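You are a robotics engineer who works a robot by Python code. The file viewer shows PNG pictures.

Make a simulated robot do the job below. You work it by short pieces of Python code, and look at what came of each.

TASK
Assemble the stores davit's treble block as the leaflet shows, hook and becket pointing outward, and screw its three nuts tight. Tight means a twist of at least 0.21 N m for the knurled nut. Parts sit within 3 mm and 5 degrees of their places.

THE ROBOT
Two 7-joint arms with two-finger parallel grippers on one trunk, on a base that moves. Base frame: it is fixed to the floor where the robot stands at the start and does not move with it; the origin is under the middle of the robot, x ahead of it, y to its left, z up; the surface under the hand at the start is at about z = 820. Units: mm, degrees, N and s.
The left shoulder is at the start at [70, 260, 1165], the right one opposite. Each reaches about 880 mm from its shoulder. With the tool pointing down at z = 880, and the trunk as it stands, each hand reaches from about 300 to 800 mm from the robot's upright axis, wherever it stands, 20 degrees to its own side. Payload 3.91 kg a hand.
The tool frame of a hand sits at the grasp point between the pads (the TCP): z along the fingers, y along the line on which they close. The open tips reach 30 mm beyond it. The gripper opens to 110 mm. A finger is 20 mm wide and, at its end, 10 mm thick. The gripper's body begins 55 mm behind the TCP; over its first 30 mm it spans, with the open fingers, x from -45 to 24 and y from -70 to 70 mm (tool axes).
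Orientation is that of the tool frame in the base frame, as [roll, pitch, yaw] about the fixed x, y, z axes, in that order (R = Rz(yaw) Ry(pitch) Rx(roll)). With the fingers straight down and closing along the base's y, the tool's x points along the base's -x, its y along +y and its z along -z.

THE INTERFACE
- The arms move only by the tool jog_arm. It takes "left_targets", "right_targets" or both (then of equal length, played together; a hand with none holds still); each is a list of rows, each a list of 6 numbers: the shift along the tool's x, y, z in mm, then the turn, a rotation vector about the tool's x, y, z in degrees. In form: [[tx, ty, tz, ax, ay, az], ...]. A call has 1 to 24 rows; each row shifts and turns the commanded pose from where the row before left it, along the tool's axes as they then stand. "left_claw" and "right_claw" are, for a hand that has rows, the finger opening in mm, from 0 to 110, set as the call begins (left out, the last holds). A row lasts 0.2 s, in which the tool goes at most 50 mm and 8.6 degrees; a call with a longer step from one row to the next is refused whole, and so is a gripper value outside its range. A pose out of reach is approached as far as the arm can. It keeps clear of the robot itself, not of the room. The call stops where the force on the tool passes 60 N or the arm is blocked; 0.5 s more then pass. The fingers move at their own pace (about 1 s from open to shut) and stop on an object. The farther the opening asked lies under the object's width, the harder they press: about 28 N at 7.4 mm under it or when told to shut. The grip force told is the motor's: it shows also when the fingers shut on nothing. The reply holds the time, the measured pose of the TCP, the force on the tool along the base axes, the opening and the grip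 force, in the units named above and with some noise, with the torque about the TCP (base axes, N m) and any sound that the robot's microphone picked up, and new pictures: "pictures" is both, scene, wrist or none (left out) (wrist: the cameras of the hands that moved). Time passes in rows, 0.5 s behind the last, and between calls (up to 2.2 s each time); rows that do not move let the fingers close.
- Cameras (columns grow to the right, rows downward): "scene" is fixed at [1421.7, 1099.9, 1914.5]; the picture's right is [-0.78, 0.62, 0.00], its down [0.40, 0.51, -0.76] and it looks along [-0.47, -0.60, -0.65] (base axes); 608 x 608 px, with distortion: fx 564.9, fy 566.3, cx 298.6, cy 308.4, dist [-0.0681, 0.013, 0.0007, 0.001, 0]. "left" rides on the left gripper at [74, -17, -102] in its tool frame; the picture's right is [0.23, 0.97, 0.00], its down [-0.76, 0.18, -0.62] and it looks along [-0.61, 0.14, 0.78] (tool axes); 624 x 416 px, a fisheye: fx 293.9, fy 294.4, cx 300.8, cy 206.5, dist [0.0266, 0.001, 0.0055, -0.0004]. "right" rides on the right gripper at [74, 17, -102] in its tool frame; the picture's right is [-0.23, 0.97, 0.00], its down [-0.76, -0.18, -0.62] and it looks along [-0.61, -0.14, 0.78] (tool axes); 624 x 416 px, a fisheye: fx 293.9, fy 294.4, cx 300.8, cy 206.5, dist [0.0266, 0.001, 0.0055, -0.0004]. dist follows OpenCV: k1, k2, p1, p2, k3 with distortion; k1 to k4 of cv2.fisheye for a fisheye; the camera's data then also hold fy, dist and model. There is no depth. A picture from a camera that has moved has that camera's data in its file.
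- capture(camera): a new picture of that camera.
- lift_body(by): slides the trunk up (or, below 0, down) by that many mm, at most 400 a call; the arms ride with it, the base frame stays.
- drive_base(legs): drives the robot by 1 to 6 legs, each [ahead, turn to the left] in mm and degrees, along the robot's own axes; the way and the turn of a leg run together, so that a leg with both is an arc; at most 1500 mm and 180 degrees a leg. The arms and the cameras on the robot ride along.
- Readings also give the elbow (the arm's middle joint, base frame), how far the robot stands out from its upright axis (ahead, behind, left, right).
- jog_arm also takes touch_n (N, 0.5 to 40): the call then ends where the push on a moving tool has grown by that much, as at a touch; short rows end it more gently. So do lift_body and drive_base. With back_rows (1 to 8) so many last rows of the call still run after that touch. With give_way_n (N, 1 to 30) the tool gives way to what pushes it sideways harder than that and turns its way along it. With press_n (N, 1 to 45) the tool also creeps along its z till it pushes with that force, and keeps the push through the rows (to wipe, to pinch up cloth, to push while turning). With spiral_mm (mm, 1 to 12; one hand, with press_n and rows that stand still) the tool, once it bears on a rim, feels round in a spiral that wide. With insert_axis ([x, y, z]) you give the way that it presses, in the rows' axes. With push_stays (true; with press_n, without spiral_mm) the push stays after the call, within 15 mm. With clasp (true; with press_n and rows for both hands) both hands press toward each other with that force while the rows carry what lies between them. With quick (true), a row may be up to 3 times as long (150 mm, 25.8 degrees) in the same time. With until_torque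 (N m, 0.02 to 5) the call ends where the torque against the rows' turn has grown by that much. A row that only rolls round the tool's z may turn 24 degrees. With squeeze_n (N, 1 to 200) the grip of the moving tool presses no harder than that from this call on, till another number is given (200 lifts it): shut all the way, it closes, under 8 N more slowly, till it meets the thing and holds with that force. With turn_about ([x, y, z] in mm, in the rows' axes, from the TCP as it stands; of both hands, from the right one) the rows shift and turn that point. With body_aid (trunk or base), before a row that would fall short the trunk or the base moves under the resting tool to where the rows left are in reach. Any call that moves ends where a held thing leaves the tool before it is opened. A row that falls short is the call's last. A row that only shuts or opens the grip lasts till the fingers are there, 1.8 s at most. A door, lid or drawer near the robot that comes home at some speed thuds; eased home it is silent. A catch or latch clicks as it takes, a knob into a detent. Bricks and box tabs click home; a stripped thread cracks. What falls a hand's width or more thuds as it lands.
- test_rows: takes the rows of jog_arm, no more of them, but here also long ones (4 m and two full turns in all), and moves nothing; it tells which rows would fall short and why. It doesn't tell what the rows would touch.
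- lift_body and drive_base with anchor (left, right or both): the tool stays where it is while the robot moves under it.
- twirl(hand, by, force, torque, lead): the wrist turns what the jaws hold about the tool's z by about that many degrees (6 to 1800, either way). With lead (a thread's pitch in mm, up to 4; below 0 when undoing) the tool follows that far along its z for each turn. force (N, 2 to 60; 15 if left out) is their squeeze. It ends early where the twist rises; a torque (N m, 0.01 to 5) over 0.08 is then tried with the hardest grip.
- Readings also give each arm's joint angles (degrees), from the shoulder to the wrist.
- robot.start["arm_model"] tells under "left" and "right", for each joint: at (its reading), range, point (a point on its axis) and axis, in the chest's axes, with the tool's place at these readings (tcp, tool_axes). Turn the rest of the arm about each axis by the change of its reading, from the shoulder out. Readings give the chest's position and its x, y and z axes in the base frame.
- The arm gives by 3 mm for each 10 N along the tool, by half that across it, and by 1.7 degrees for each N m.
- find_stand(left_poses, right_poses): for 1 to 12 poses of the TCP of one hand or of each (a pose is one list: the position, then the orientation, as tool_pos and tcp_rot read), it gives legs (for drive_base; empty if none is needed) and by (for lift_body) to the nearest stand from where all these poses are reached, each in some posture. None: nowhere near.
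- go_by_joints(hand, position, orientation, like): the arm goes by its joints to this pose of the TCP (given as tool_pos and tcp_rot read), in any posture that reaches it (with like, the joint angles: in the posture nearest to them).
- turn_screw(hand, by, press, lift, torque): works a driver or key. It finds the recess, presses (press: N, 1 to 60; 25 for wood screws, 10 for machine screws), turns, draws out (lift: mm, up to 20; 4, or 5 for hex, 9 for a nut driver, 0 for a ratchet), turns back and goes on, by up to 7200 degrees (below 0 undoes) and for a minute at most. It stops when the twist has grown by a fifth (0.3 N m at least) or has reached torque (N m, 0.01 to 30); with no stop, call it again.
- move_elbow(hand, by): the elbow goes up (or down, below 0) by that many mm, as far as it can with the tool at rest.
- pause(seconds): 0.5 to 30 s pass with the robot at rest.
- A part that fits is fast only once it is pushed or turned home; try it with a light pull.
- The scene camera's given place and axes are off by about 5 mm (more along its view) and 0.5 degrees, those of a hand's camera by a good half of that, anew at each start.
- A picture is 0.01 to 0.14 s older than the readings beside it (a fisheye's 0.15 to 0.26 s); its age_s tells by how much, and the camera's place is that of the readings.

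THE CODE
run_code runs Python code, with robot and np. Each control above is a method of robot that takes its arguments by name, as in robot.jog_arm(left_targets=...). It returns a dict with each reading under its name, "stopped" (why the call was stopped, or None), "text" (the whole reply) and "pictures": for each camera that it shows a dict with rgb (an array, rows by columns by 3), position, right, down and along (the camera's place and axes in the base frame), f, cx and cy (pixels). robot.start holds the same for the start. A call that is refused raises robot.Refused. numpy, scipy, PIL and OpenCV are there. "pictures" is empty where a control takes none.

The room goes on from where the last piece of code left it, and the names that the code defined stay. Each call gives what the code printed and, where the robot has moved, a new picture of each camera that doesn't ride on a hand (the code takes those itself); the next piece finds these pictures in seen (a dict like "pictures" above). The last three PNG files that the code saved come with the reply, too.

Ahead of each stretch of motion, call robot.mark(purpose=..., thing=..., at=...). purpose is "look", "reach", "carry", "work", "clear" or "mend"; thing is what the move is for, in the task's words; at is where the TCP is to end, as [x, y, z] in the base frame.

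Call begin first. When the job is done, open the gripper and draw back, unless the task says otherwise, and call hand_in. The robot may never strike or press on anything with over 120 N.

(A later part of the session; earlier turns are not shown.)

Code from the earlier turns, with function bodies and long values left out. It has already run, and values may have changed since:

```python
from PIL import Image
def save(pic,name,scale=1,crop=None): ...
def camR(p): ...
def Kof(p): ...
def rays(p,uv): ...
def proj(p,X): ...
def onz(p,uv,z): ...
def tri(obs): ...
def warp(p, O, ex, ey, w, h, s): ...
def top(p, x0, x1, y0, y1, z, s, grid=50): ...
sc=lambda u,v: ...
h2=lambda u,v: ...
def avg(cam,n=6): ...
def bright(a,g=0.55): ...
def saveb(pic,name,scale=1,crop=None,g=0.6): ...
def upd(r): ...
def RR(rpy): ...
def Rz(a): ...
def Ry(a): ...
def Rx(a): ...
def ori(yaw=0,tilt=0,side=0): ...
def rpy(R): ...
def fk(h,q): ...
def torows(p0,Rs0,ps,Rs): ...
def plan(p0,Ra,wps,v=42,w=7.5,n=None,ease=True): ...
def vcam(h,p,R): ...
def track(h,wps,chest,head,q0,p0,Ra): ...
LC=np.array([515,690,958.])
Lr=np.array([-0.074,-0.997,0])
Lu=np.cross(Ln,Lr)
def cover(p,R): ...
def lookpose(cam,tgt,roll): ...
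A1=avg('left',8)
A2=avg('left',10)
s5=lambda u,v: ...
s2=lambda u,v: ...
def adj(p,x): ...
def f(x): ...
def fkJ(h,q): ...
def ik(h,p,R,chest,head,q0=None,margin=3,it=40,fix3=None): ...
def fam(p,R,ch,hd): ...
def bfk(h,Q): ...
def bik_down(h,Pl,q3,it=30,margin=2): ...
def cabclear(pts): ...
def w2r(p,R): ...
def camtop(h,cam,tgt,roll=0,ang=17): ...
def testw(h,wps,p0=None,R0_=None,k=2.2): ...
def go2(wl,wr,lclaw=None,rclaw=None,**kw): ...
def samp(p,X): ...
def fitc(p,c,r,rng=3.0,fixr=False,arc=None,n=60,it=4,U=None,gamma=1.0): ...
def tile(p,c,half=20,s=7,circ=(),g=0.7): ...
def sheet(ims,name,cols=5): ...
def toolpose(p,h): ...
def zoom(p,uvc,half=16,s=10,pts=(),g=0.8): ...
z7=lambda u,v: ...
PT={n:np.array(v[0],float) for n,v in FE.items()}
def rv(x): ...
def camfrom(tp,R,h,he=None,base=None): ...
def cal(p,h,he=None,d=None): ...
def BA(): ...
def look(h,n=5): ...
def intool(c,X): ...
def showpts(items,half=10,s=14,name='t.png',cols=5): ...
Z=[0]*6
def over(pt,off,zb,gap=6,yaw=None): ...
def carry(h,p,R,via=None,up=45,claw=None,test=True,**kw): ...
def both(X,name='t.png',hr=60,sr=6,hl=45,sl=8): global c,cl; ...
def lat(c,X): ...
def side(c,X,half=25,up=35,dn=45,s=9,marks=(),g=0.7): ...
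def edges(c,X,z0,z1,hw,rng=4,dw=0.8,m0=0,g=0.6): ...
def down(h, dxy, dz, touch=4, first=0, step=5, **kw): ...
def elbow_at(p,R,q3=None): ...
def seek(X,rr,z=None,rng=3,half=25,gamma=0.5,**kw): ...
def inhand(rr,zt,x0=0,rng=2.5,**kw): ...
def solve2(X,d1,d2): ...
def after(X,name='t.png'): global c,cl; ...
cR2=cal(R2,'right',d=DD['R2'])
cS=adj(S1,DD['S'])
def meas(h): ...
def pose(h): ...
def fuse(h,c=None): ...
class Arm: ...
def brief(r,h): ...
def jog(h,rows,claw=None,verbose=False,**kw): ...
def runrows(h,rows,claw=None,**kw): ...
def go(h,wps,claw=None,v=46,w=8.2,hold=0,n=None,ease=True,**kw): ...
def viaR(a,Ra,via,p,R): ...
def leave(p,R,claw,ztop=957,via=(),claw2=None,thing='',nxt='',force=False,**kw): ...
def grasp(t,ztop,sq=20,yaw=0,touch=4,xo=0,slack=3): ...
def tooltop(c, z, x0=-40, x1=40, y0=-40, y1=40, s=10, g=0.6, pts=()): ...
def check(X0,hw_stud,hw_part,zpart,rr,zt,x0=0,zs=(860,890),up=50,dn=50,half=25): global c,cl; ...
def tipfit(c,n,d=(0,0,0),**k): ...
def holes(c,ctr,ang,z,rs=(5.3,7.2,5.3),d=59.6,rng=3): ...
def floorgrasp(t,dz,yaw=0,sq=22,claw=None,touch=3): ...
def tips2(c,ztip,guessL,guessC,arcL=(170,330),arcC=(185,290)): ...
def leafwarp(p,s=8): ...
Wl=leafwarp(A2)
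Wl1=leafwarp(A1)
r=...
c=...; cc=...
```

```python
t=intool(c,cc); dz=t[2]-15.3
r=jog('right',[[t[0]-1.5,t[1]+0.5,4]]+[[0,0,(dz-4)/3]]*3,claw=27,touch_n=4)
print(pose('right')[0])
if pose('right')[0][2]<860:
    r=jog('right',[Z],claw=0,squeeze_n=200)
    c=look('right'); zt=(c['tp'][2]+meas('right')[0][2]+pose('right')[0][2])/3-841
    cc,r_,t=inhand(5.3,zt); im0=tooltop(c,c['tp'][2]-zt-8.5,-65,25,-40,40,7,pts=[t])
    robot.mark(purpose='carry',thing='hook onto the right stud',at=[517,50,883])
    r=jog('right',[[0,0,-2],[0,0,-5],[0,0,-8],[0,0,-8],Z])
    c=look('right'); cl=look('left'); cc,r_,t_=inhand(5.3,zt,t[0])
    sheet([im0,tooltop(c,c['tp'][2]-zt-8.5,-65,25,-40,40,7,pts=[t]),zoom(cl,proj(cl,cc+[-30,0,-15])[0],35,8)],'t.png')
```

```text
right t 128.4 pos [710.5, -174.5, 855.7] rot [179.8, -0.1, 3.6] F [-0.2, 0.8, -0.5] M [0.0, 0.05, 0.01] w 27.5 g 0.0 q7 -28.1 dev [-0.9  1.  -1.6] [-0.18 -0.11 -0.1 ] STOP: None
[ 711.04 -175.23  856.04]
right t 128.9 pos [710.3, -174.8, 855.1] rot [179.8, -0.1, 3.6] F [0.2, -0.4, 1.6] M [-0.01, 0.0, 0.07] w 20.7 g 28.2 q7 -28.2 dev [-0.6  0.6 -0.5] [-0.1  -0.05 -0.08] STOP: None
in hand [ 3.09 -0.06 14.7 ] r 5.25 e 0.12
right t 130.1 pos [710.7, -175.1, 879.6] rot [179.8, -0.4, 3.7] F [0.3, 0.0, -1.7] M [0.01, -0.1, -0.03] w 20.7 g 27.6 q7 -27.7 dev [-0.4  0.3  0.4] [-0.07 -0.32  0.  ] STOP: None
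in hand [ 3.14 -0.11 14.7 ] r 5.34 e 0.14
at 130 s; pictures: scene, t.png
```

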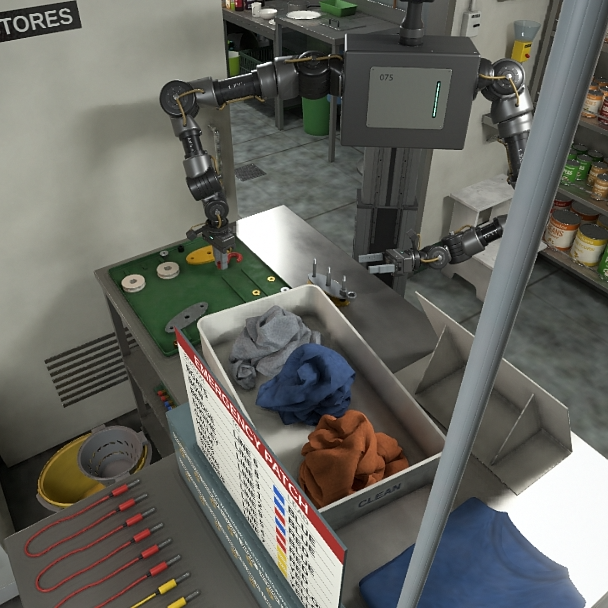

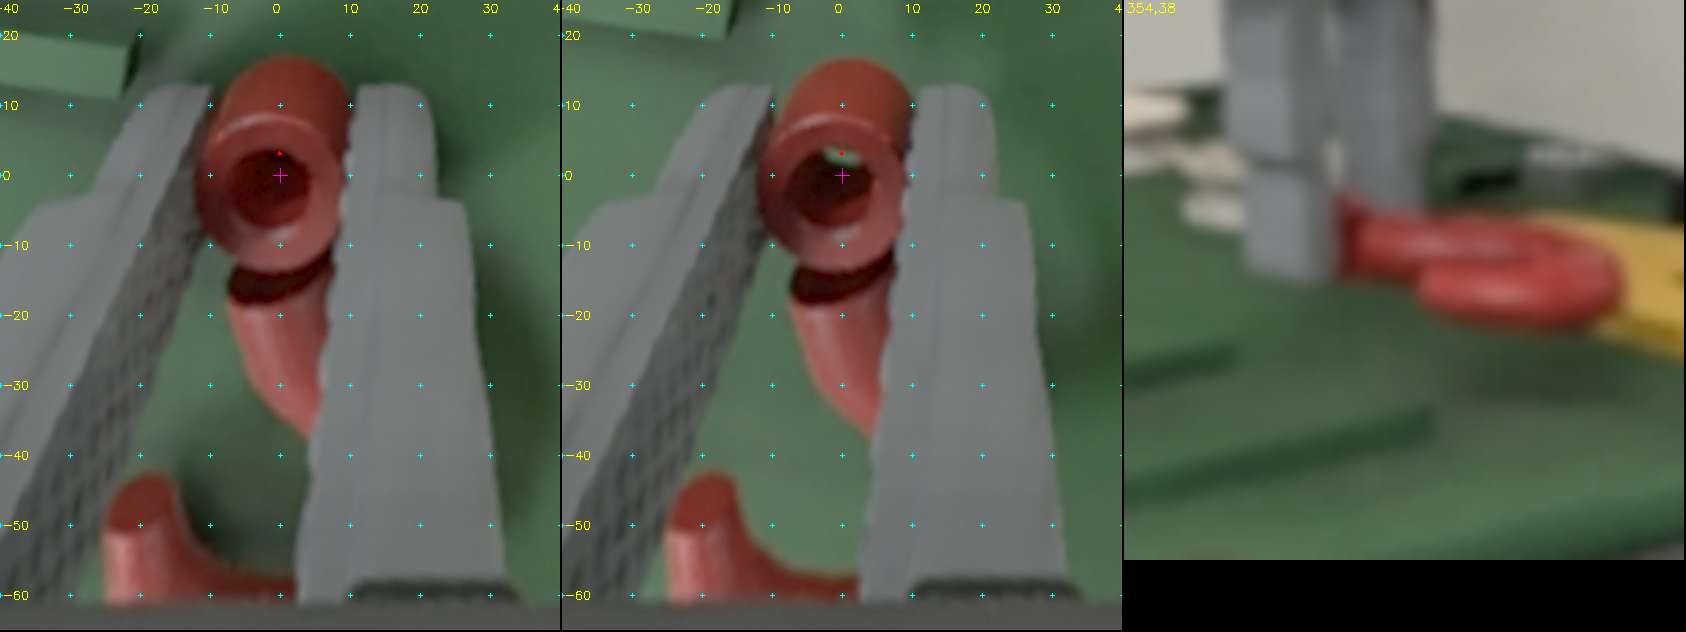

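```python
t=np.array([3.1,-0.1,14.7]); ZB=31.3
p,R=over(PT['tR']+[-0.6,0,0],t,ZB,gap=8)
r=carry('right',p,R,via=[[660,-120,935],[570,-5,956]],up=15); print(p)
def check(X0,t,hw_stud,zs=(862,890),up=45,dn=50,half=25,hwp=None,zp=None):
    global c,cl
    c=look('right'); cl=look('left')
    mr=[edges(c,X0,zs[0],min(zs[1],886),hw_stud)]
    ml=[edges(cl,X0,zs[0],zs[1],hw_stud+.2),edges(cl,X0,904,913,4.1)]
    if hwp: ml.append(edges(cl,X0,zp[0],zp[1],hwp))
    pc=c['tp']+c['R']@t
    print('right: stud',[float(x) for x in mr[0][:2]],'part',round(float((pc-X0)@lat(c,X0)[0]),2),'| left:',[[float(x) for x in m[:2]] for m in ml],'| part at',pc)
    sheet([side(c,X0,half,up=up,dn=dn,marks=mr),side(cl,X0,half,up=up,dn=dn,marks=ml)],'t.png')
check(PT['tR'],t,4.7,half=35)
```

```text
right t 133.3 pos [516.6, 45.3, 953.6] rot [-179.7, -0.3, 95.5] F [0.1, 0.0, -2.2] M [0.07, 0.01, -0.03] w 20.7 g 28.0 q7 -38.9 dev [-1.3 -0.8 -1. ] [0.25 0.33 0.12] STOP: None
elbow [735.8, -23.6, 1281.7] chest [146.2, -0.5, 1384.8]
[517.84  47.16 954.88]
right: stud [0.75, 4.85] part 2.07 | left: [[1.7, 5.2], [1.9, 4.45]] | part at [516.    50.47 939.38]
at 133 s; pictures: scene, t.png
```

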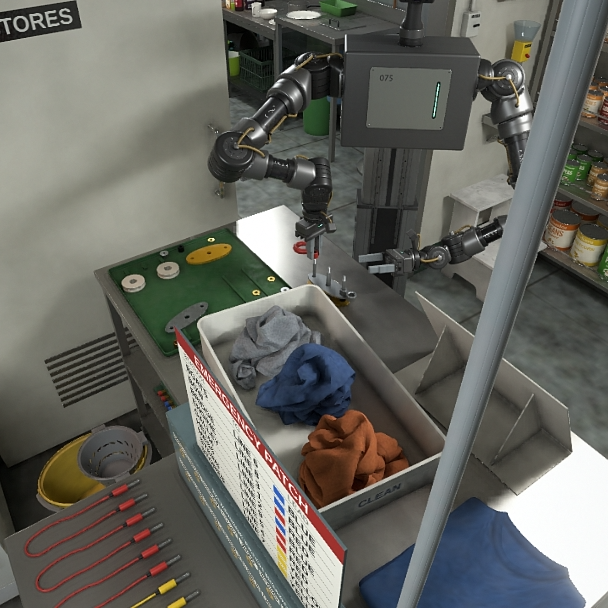

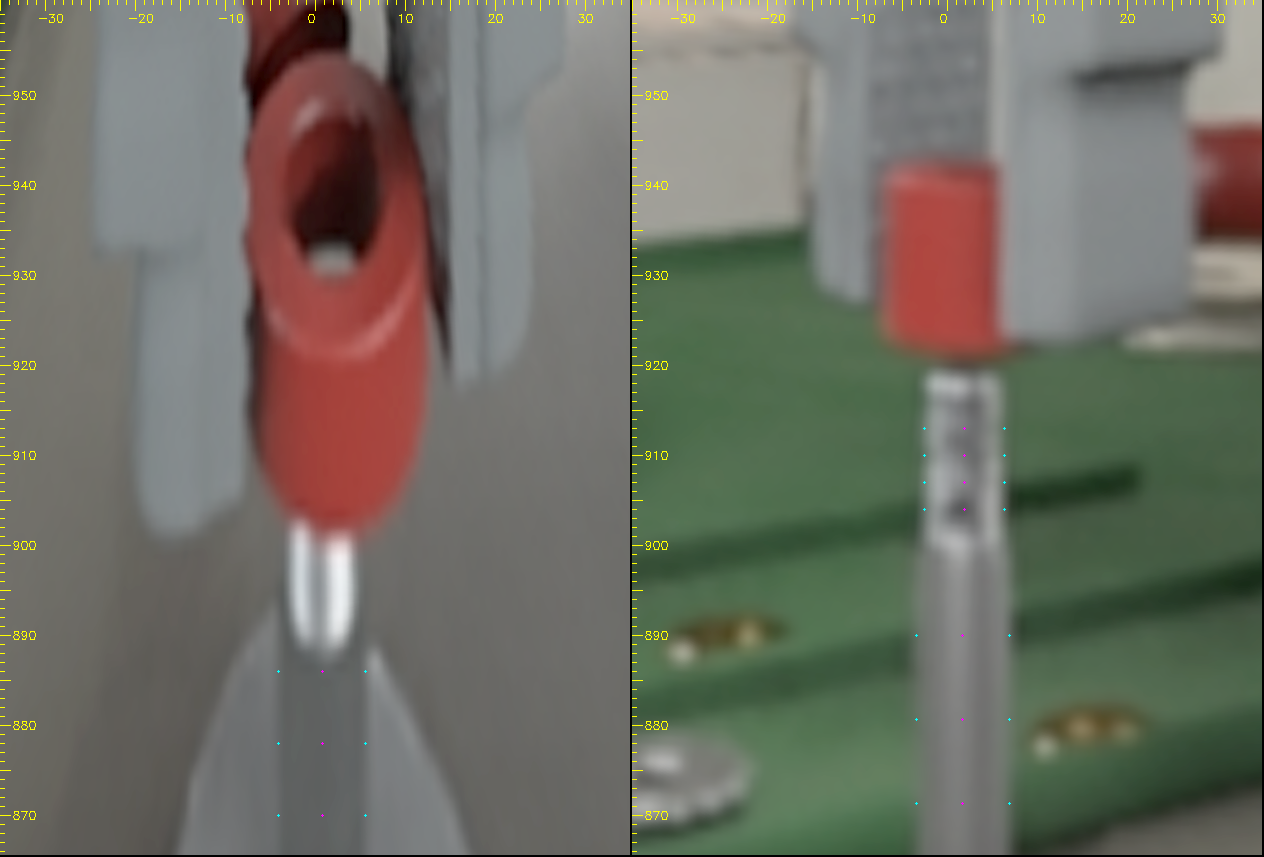

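```python
d=solve2(PT['tR'],-1.3,-1.5); print(d)
r=down('right',d,76,touch=4,first=2)
after(PT['bR']+[0,0,30])
```

```text
[1.43 0.81]
right t 137.2 pos [519.3, 47.2, 883.9] rot [-179.9, -0.1, 95.6] F [-0.2, -0.1, -1.9] M [0.08, 0.04, -0.01] w 20.7 g 28.3 q7 -56.3 dev [-0.1 -0.2  4.6] [ 0.07 -0.02  0.12] STOP: stopped in row 16 (right hand): the force on the tool changed by as much as was asked; the
at 137 s; pictures: scene, t.png
```

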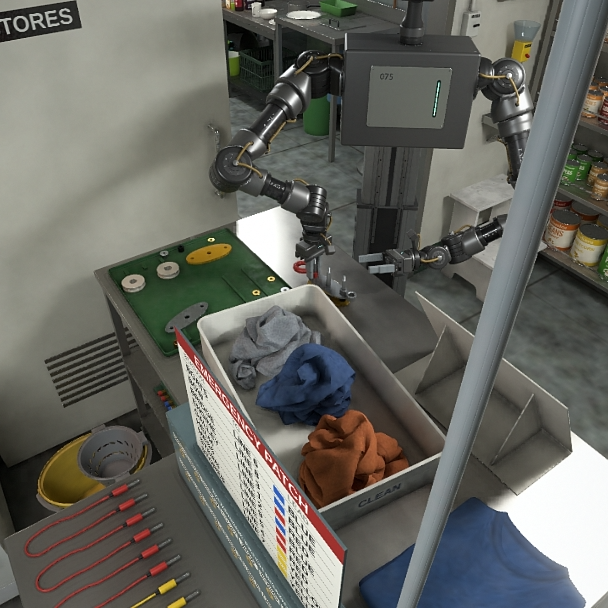

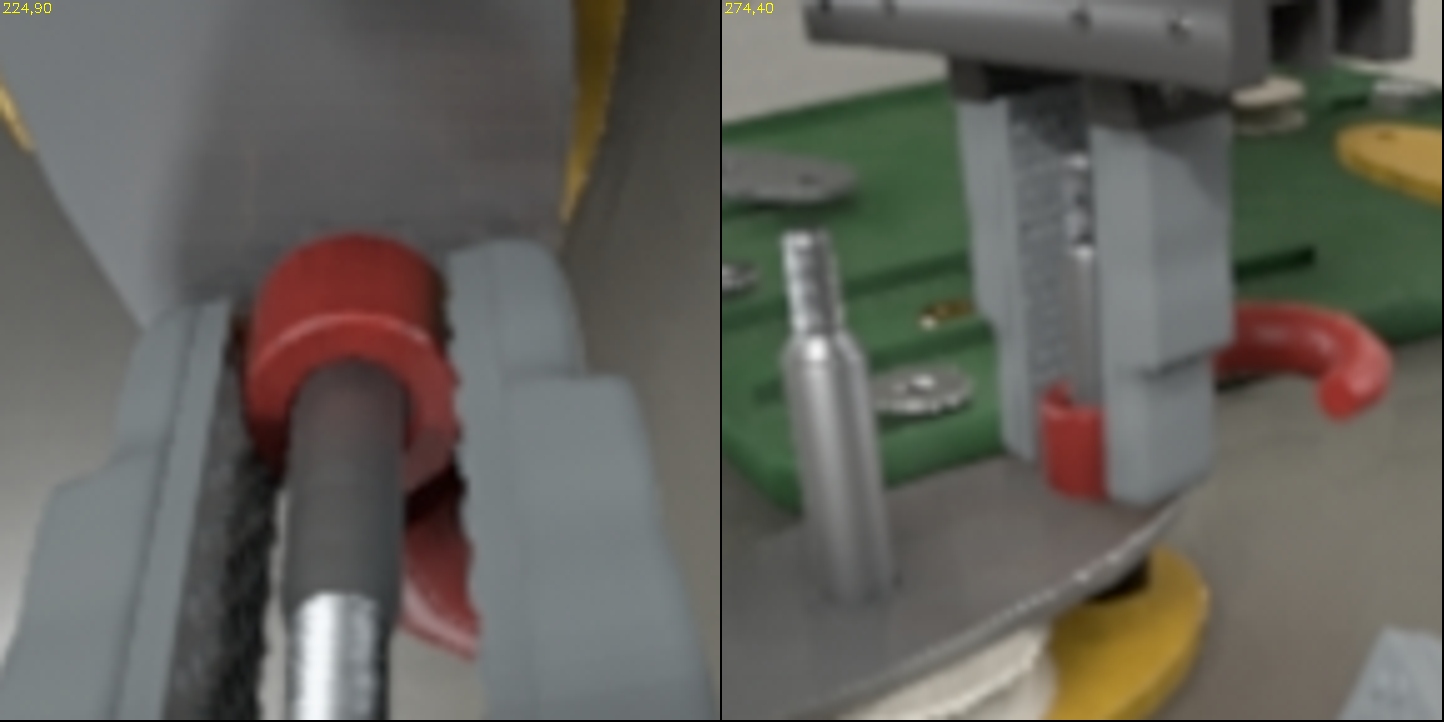

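```python
for uv in [h2(160,175),h2(108,140),h2(135,73),h2(195,110)]:
    d=rays(cl,uv)[0]
    for x in (505,520,530):
        X=cl['position']+d*(x-cl['position'][0])/d[0]; print((X-[507.8,171.4,870.5]).round(),end=' ')
    print()
# basket's right rim from scene + left + right views
pts=[(cS,s2(520,603)),(cS,s2(430,631))]
for z in (915,920,925,930,935):
    print(z,onz(cS,[s2(560,590),s2(430,631)],z).round(),onz(cR2,proj(cR2,[[880,88,935],[790,108,935]]),z).round())
save(c,'r.png',2)
```

```text
[-3. 83. 98.] [12. 86. 97.] [22. 89. 96.] 
[ -3.  95. 115.] [ 12.  99. 115.] [ 22. 102. 115.] 
[ -3.  80. 131.] [ 12.  83. 132.] [ 22.  85. 133.] 
[ -3.  66. 113.] [ 12.  68. 113.] [ 22.  69. 113.] 
915 [[702. 121. 915.]
 [888.  79. 915.]] [[901.  95. 915.]
 [808. 116. 915.]]
920 [[705. 126. 920.]
 [891.  85. 920.]] [[896.  93. 920.]
 [803. 114. 920.]]
925 [[709. 131. 925.]
 [893.  90. 925.]] [[890.  92. 925.]
 [799. 112. 925.]]
930 [[713. 136. 930.]
 [896.  95. 930.]] [[885.  90. 930.]
 [794. 110. 930.]]
935 [[716. 141. 935.]
 [899. 100. 935.]] [[880.  88. 935.]
 [790. 108. 935.]]
at 137 s; pictures: r.png
```

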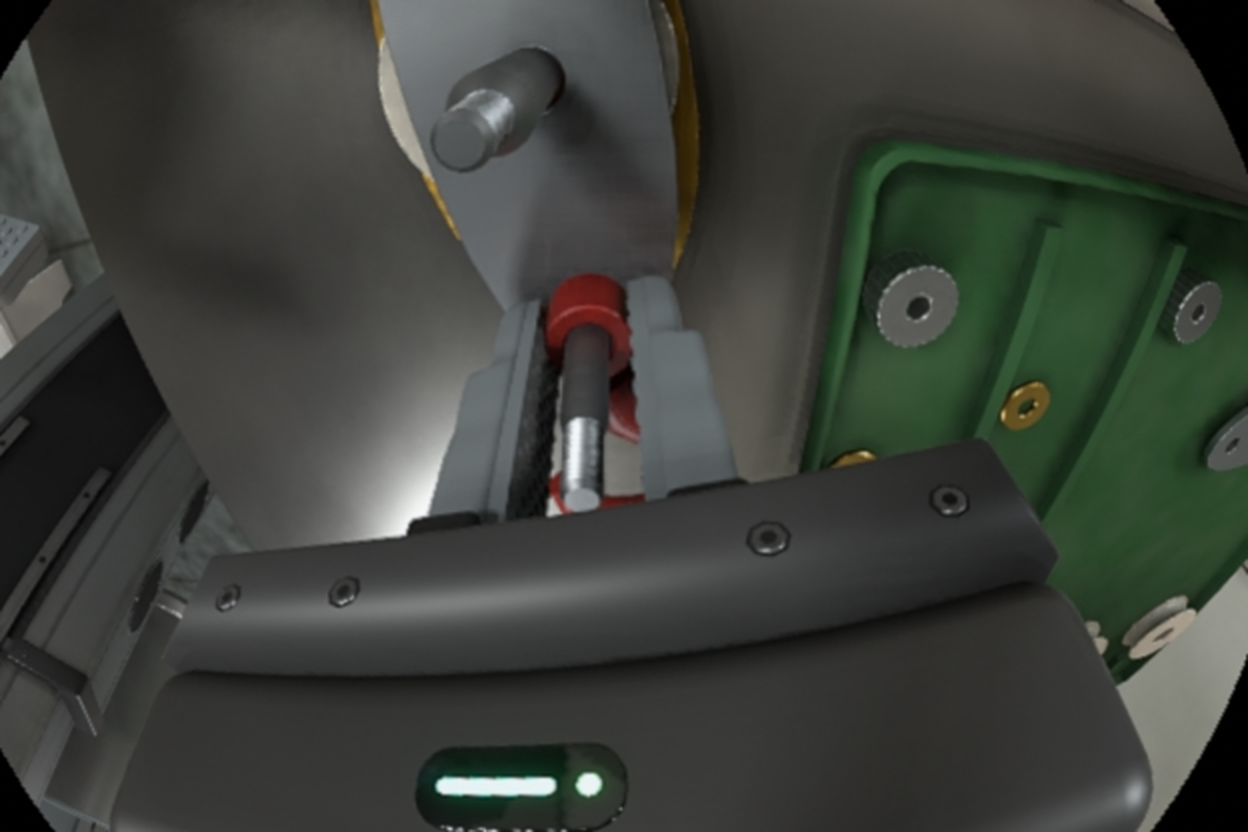

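```python
r=leave([895,29.5,882],ori(-92),36,via=[[620,20,955],[850,20,925]],claw2=36,thing='hook on the right stud',nxt='second bush')
if r:
    c=look('right'); cl=look('left'); print(c['tp'])
    cc,r_=seek([895,30,841],7.1)
    sheet([tooltop(c,832,-40,35,-45,60,7,pts=[intool(c,cc)]),zoom(cl,proj(cl,PT['bC']+[0,-10,30])[0],125,3)],'t.png'); save(c,'r.png',2)
```

```text
every row is in reach (array([  73.,   45., -118.,   54.,  -49.,   12., -114.]), np.float64(0.0), array([ 749.,  -95., 1290.]), 427)
right t 141.4 pos [893.9, 29.2, 882.1] rot [179.9, 0.0, 88.1] F [-0.3, -0.1, 0.1] M [0.02, 0.02, 0.02] w 35.6 g 0.1 q7 -114.8 dev [-0.9 -0.3  0.3] [ 0.07 -0.11  0.1 ] STOP: None
elbow [751.6, -98.4, 1291.4] chest [145.6, -1.0, 1389.7]
[894.27  29.18 882.46]
found [895.47  29.2  841.  ] r 7.14 e 0.13 tool [-0.05  1.11 41.46]
at 141 s; pictures: scene, t.png, r.png
```

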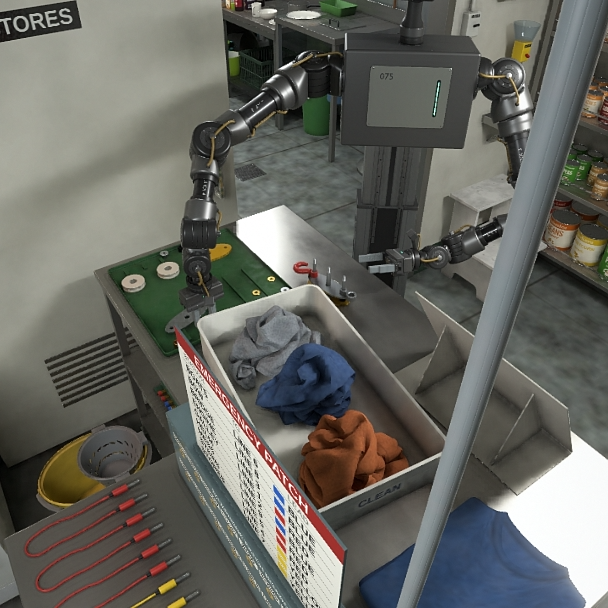

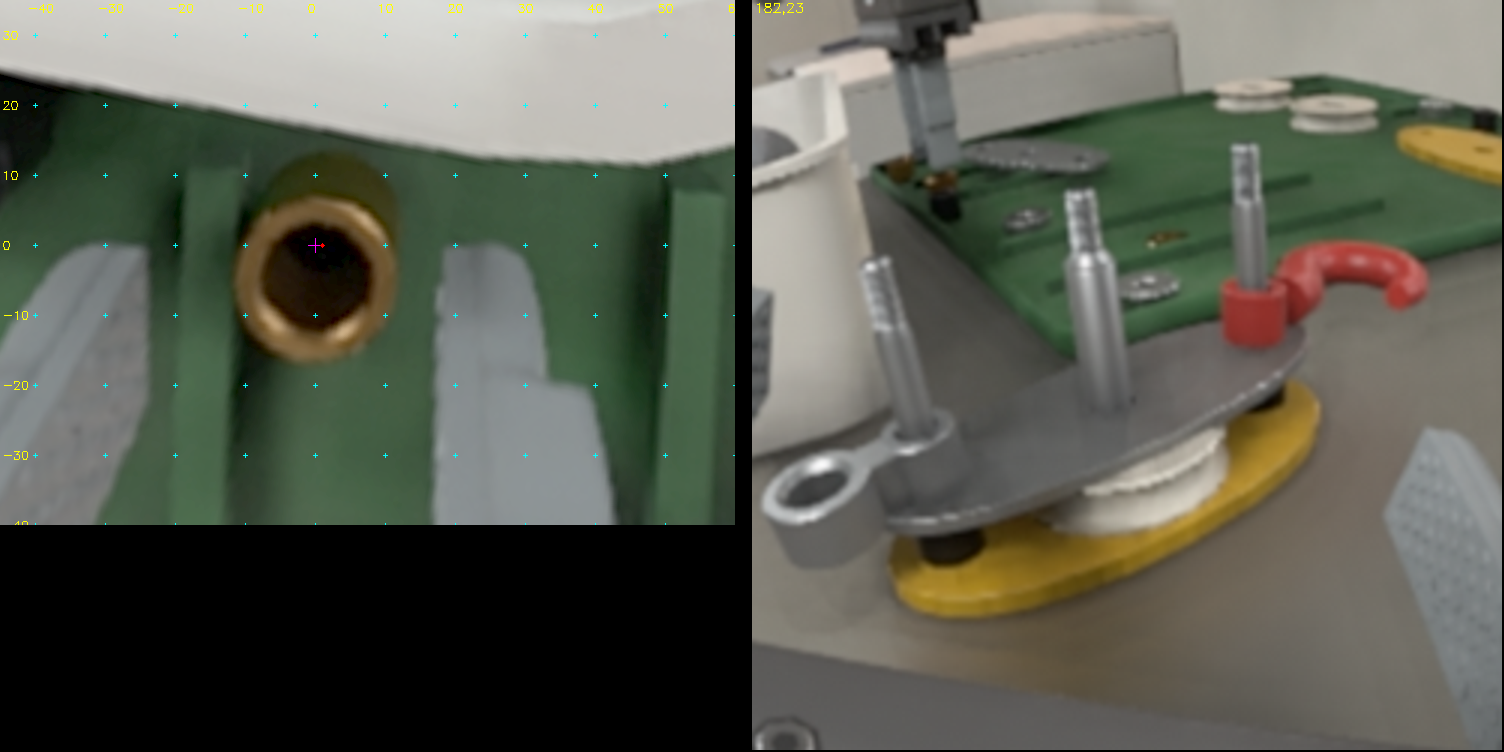

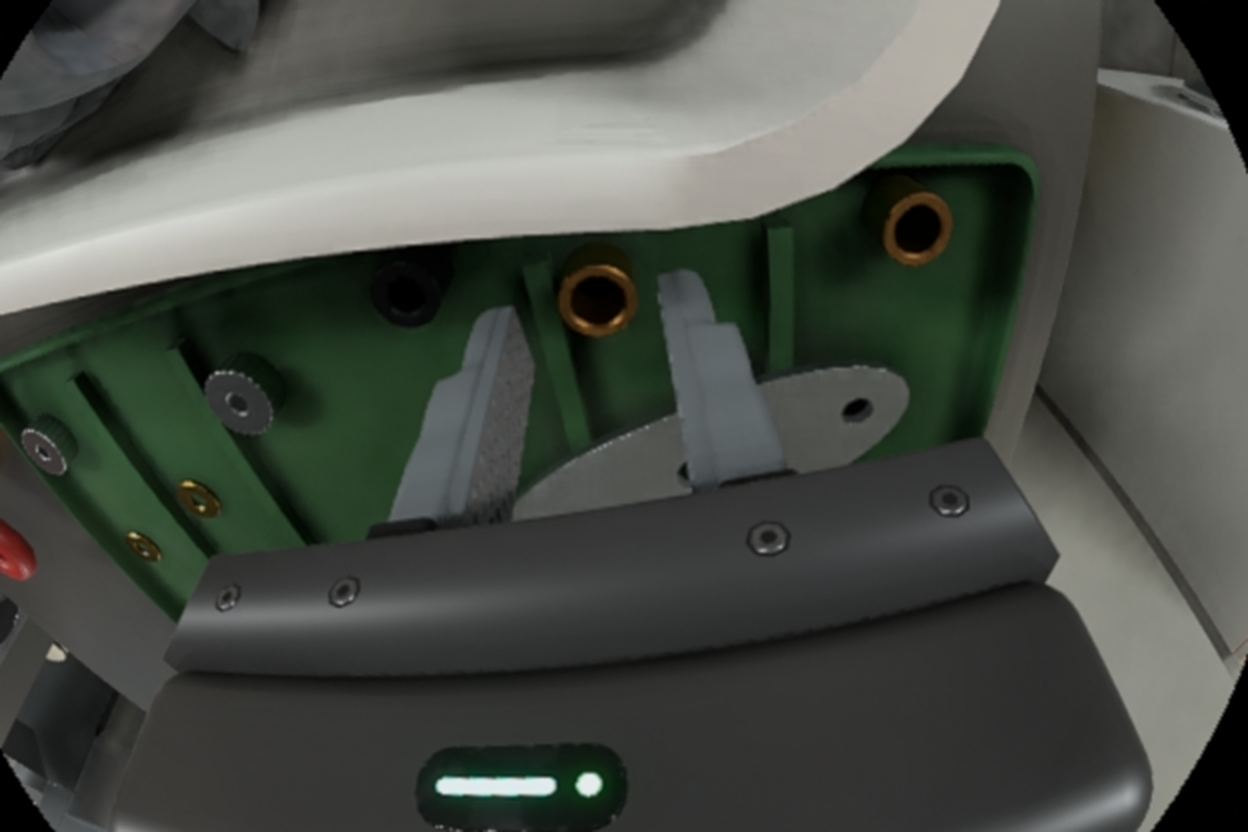

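```python
cB3=c
b2,_=seek([988,31,841],7.1); k4,_=seek([840,44,841],5.2); PT['B2']=b2; PT['K4']=k4
r=jog('right',[[-0.3,1.3,6],[0,0,6],[0,0,5.6],[0,6.5,0],[0,6.5,0],[0,0,4],[0,0,4]],claw=28,touch_n=4)
if pose('right')[0][2]<859.5:
    r=jog('right',[Z],claw=0,squeeze_n=18)
    c=look('right'); zt=(c['tp'][2]+meas('right')[0][2]+pose('right')[0][2])/3-841
    cc,r_,t=inhand(7.1,zt); sheet([tooltop(c,841,-30,25,-35,35,8,pts=[t])],'t.png')
```

```text
found [987.58  31.37 841.  ] r 6.97 e 0.14 tool [ 5.17 93.1  41.67]
found [840.72  42.48 841.  ] r 5.63 e 0.52 tool [ 11.4  -54.05  41.38]
right t 143.5 pos [908.0, 29.2, 864.6] rot [179.9, 0.0, 88.1] F [-0.6, 0.3, -0.1] M [0.01, 0.0, -0.02] w 28.5 g 0.1 q7 -117.6 dev [-0.5  0.9  7.9] [ 0.06 -0.11  0.07] STOP: stopped in row 7 (right hand): the force on the tool changed by as much as was asked; the
at 144 s; pictures: scene
```

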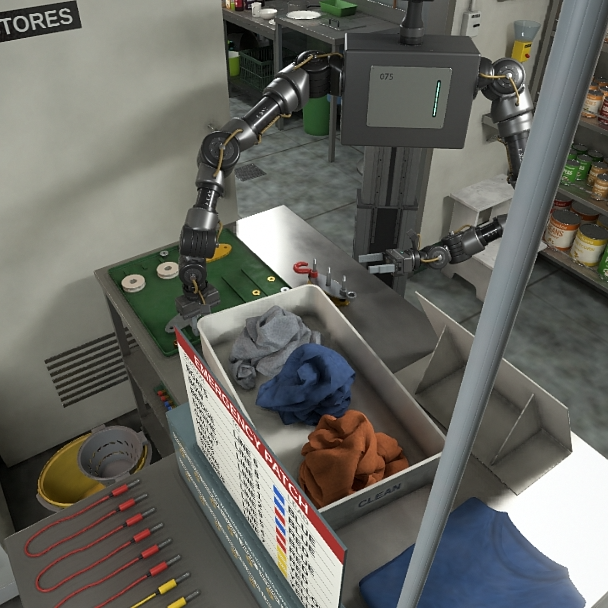

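```python
c=look('right'); cl=look('left'); print(c['tp'])
sheet([tooltop(c,834,-30,25,-45,45,9),zoom(cl,proj(cl,[905,30,850])[0],30,10)],'t.png'); save(c,'r.png',2)
```

```text
[908.83  29.78 864.15]
at 144 s; pictures: t.png, r.png
```

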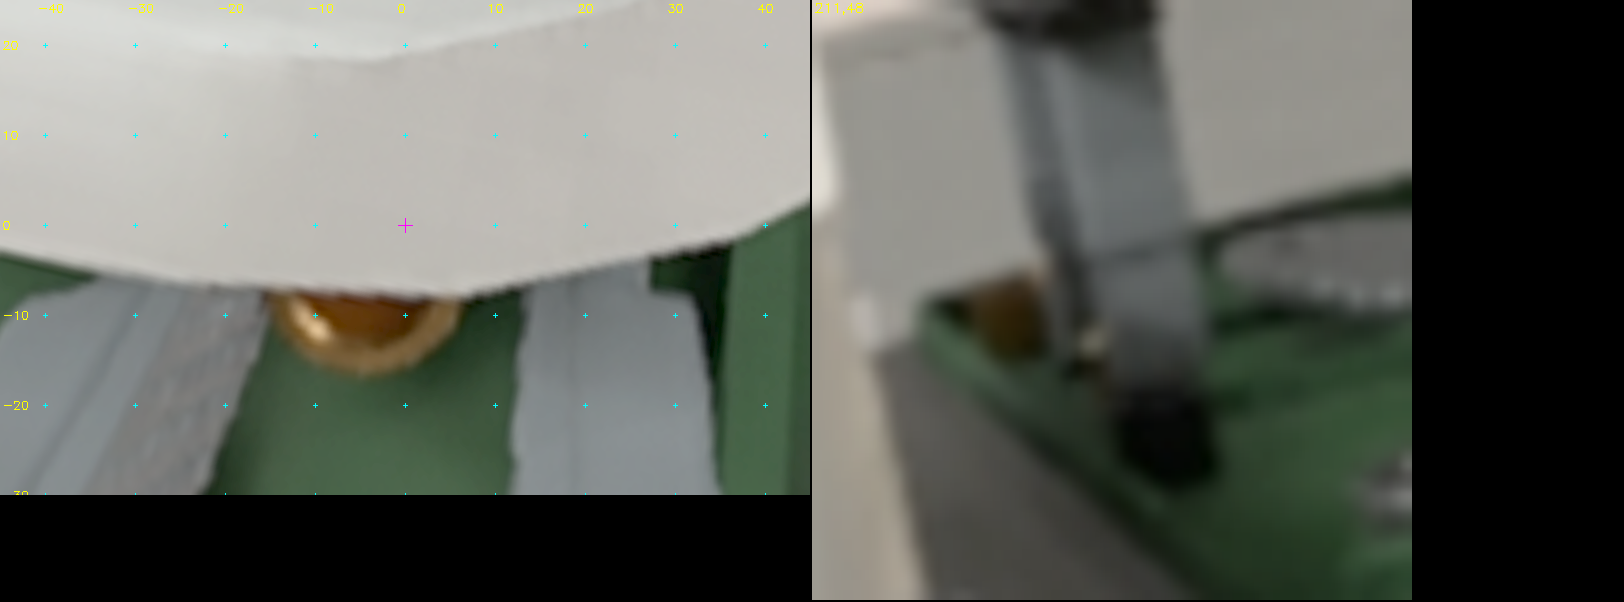

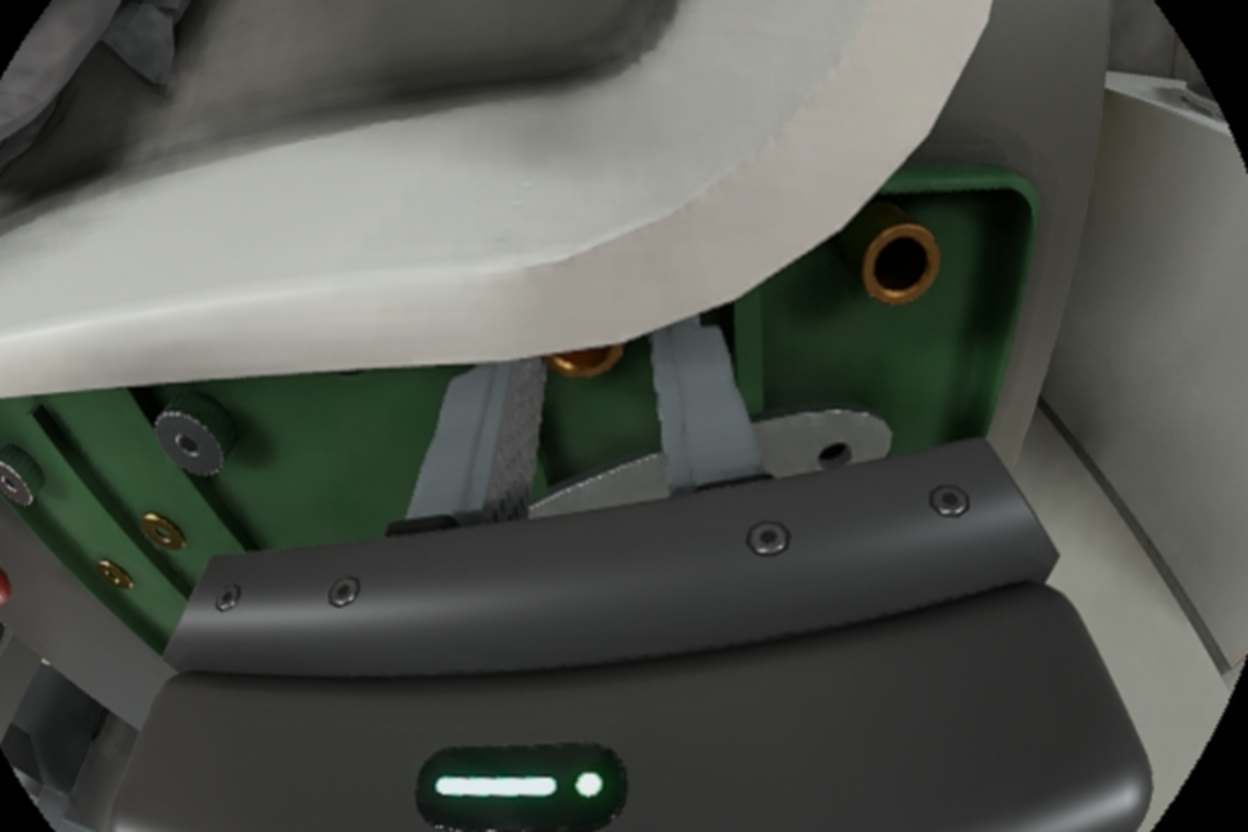

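```python
for a,b in [((750,217),(740,295)),((835,187),(840,230)),((910,138),(930,135)),((668,228),(605,341))]:
    print(tri([(cB3,h2(*a)),(c,h2(*b))]))
print(c['position'])
```

```text
(array([934.79,  63.07, 894.14]), [4.32, 4.32])
(array([956.95,  58.99, 873.1 ]), [4.1, 4.1])
(array([ 849.82,  142.26, 1114.04]), [2.87, 2.87])
(array([918.87,  68.56, 907.05]), [2.84, 2.84])
[929.21 101.07 965.96]
at 144 s; pictures: none, as the robot has not moved
```

```python
for a,b in [((750,217),(605,341)),((835,187),(740,295)),((910,138),(840,230)),((962,80),(930,135)),((668,228),(520,357))]:
    print(tri([(cB3,h2(*a)),(c,h2(*b))]))
```

```text
(array([924.17,  78.9 , 929.07]), [0.44, 0.44])
(array([934.72,  78.72, 925.53]), [0.02, 0.02])
(array([942.14,  83.98, 928.8 ]), [0.12, 0.12])
(array([953.27,  87.77, 921.25]), [0.06, 0.06])
(array([916.3 ,  77.6 , 925.37]), [0.09, 0.09])
at 144 s; pictures: none, as the robot has not moved
```

```python
r=jog('right',[[0,3,0],Z,[0,0,4],[0,0,4]],claw=24.5,touch_n=4)
if pose('right')[0][2]<859.5:
    r=jog('right',[Z],claw=0,squeeze_n=18)
    zt=(meas('right')[0][2]+pose('right')[0][2])/2-841; print(zt)
    if 19<r['right_gripper_width']<22.5:
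        robot.mark(purpose='carry',thing='bush onto the middle stud',at=[512,110,884])
        r=jog('right',[[0,0,-2],[0,0,-5],[0,0,-9],[-2,0,-12],[-4,0,-8],Z])
        c=look('right'); cc,r_,t=inhand(7.1,zt); sheet([tooltop(c,c['tp'][2]-zt,-30,25,-35,35,8,pts=[t])],'t.png')
```

```text
right t 144.8 pos [911.9, 28.0, 854.9] rot [180.0, 0.0, 88.1] F [0.0, -0.2, -0.4] M [0.0, -0.01, 0.01] w 24.7 g 0.1 q7 -118.3 dev [-0.1 -1.1 -1.5] [ 0.   -0.02  0.07] STOP: None
right t 145.6 pos [912.3, 27.8, 854.6] rot [179.9, -0.1, 88.1] F [0.4, 0.3, -0.9] M [0.01, 0.02, -0.02] w 20.3 g 16.2 q7 -118.4 dev [ 0.8 -1.  -0.8] [ 0.11 -0.02  0.01] STOP: None
14.123342627696957
right t 147.1 pos [912.5, 22.1, 890.7] rot [179.9, -0.1, 88.1] F [-0.4, -0.3, -0.7] M [0.03, -0.01, -0.01] w 20.3 g 15.8 q7 -117.5 dev [ 0.6 -0.  -0.6] [ 0.1  -0.05 -0.03] STOP: None
in hand [ 0.81  0.07 14.13] r 7.25 e 0.09
at 147 s; pictures: scene, t.png
```

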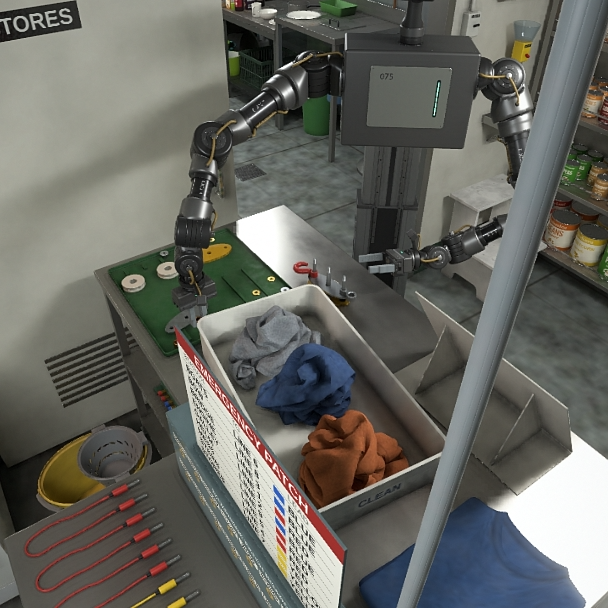

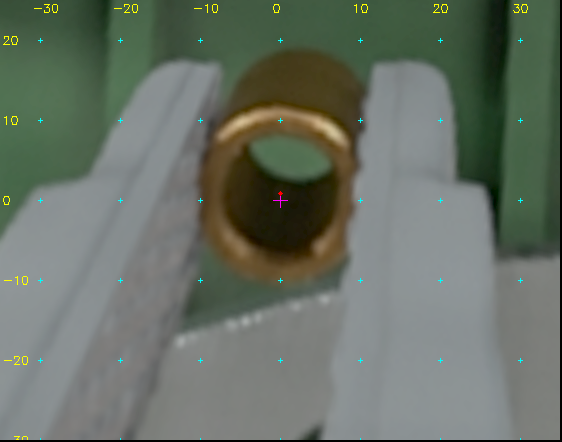

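```python
t=np.array([0.8,0.0,14.1]); ZB=30.9
p,R=over(PT['tC']+[-0.6,0,0],t,ZB,gap=8)
r=carry('right',p,R,via=[[820,10,940],[600,35,957]],up=12); print(p)
check(PT['tC'],t,6.7,half=30)
```

```text
right t 150.3 pos [511.9, 110.6, 953.6] rot [-179.9, 0.0, 95.2] F [-0.8, 0.1, -0.5] M [0.0, 0.0, -0.01] w 20.3 g 16.0 q7 -39.2 dev [-0.5  1.4 -1.5] [ 0.01  0.08 -0.12] STOP: None
elbow [722.8, 26.4, 1293.7] chest [145.8, -0.9, 1389.2]
[512.07 108.82 954.63]
right: stud [-0.0, 7.05] part 1.48 | left: [[1.2, 7.15], [1.4, 4.3]] | part at [511.24 110.61 938.48]
at 150 s; pictures: scene, t.png
```

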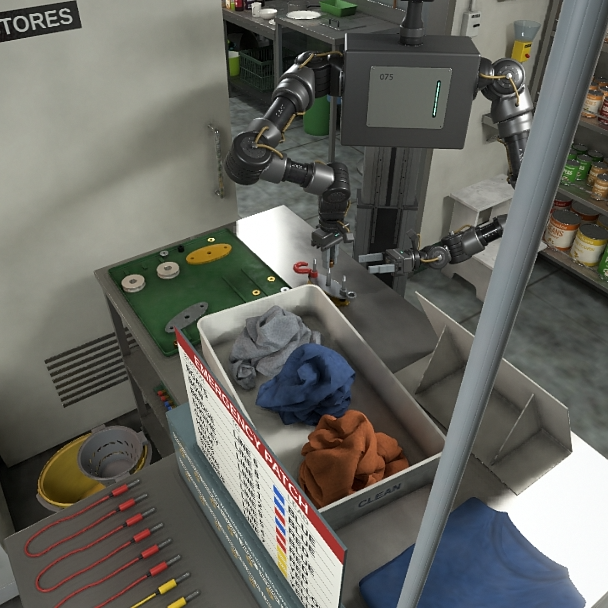

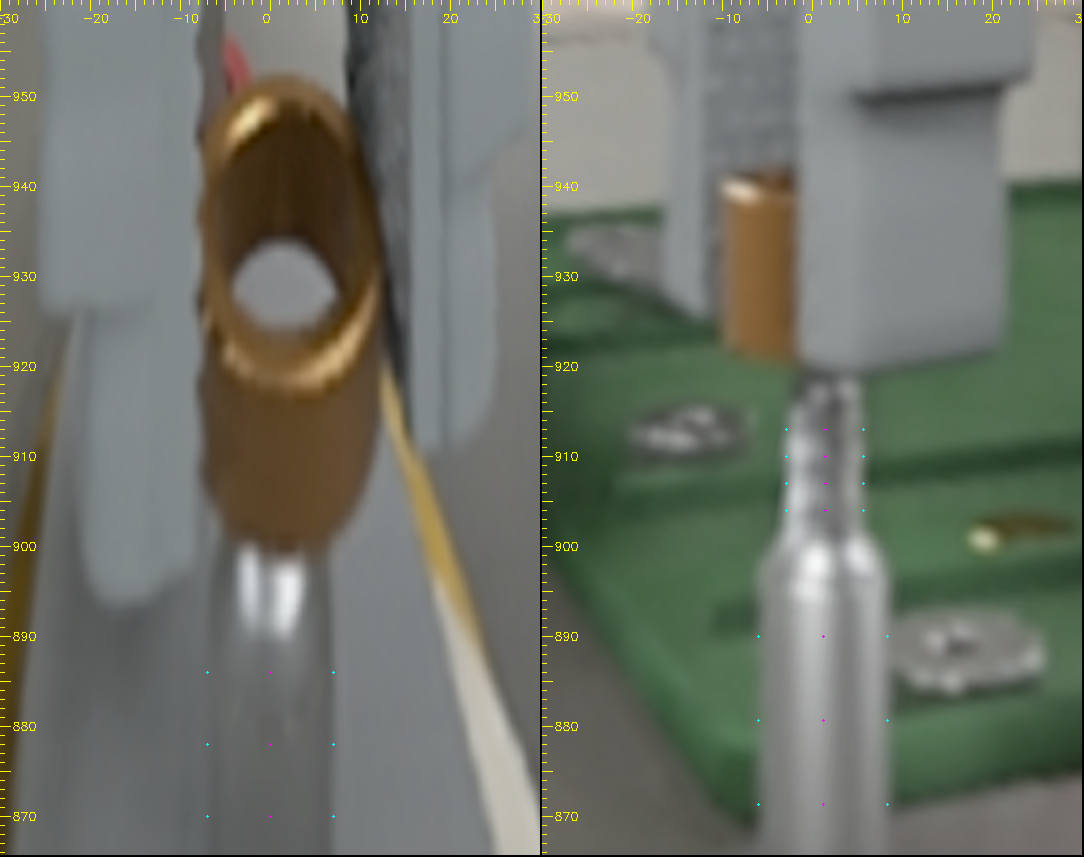

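```python
d=solve2(PT['tC'],-1.5,0.3); print(d)
r=down('right',d+[0,0.3],75,touch=4,first=2)
after(PT['bC']+[0,0,30])
```

```text
[ 1.37 -0.99]
right t 152.4 pos [513.4, 109.4, 928.3] rot [-179.9, 0.0, 95.3] F [-0.8, 1.2, 0.6] M [0.05, 0.04, 0.01] w 20.3 g 16.1 q7 -44.5 dev [-0.1  1.1 49. ] [-0.05  0.09 -0.06] STOP: stopped in row 8 (right hand): the force on the tool changed by as much as was asked; the
at 152 s; pictures: scene, t.png
```

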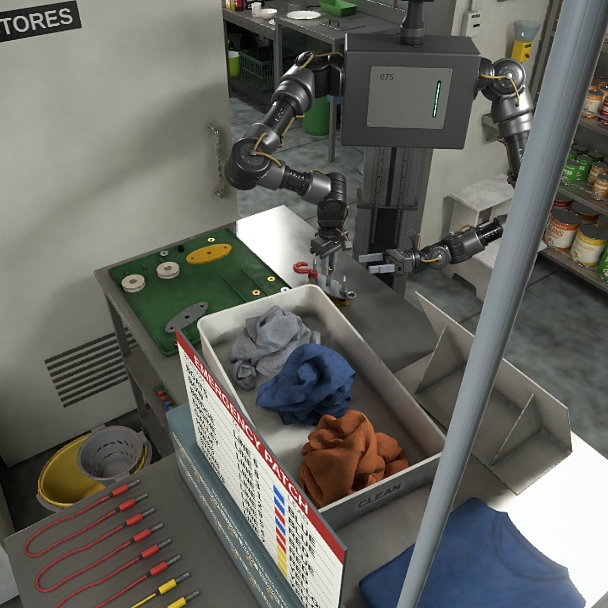

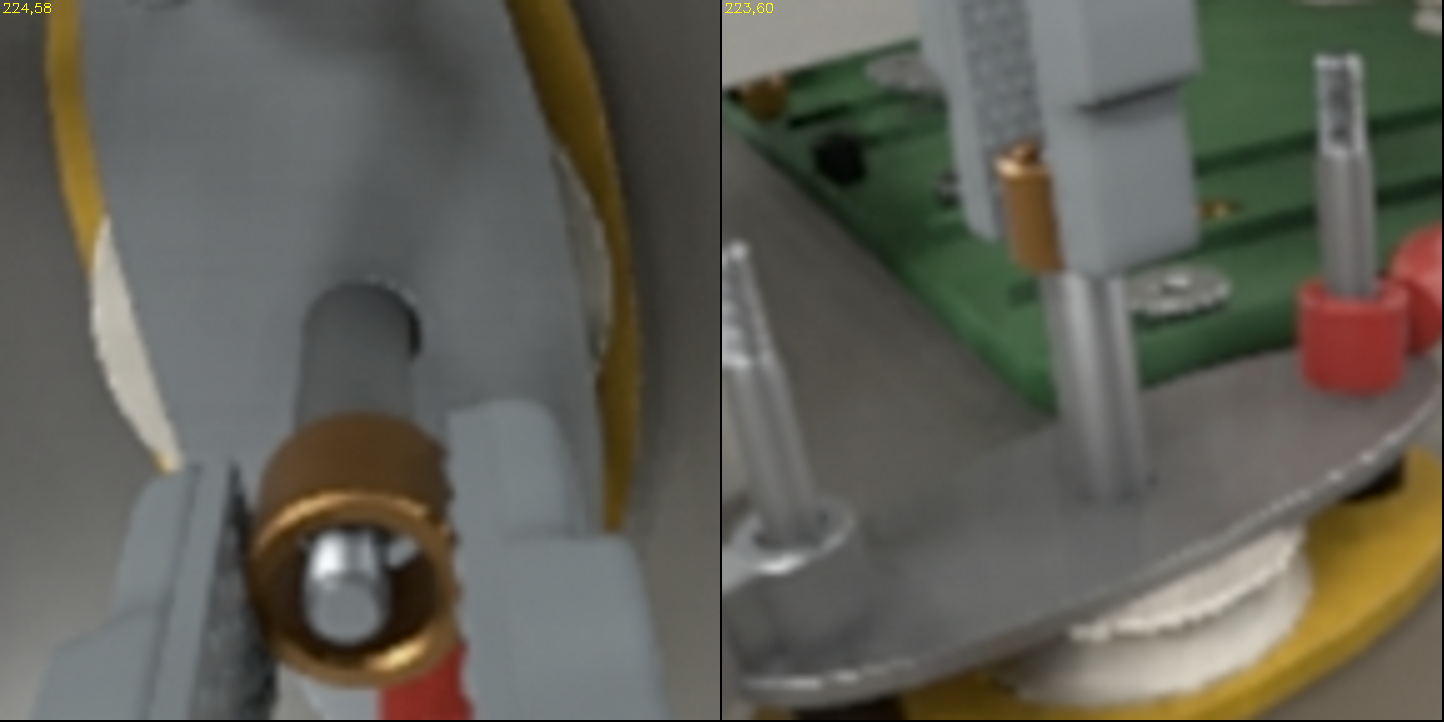

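```python
r=down('right',(-0.4,0.5),50,touch=6,first=1)
after(PT['bC']+[0,0,30])
```

```text
right t 155.4 pos [511.5, 109.1, 882.2] rot [-179.9, 0.1, 95.3] F [0.7, 0.0, 0.5] M [0.01, 0.02, -0.04] w 20.3 g 15.7 q7 -53.1 dev [-0.3 -1.   4.5] [-0.03  0.05 -0.03] STOP: stopped in row 11 (right hand): the force on the tool changed by as much as was asked; the
at 155 s; pictures: scene, t.png
```

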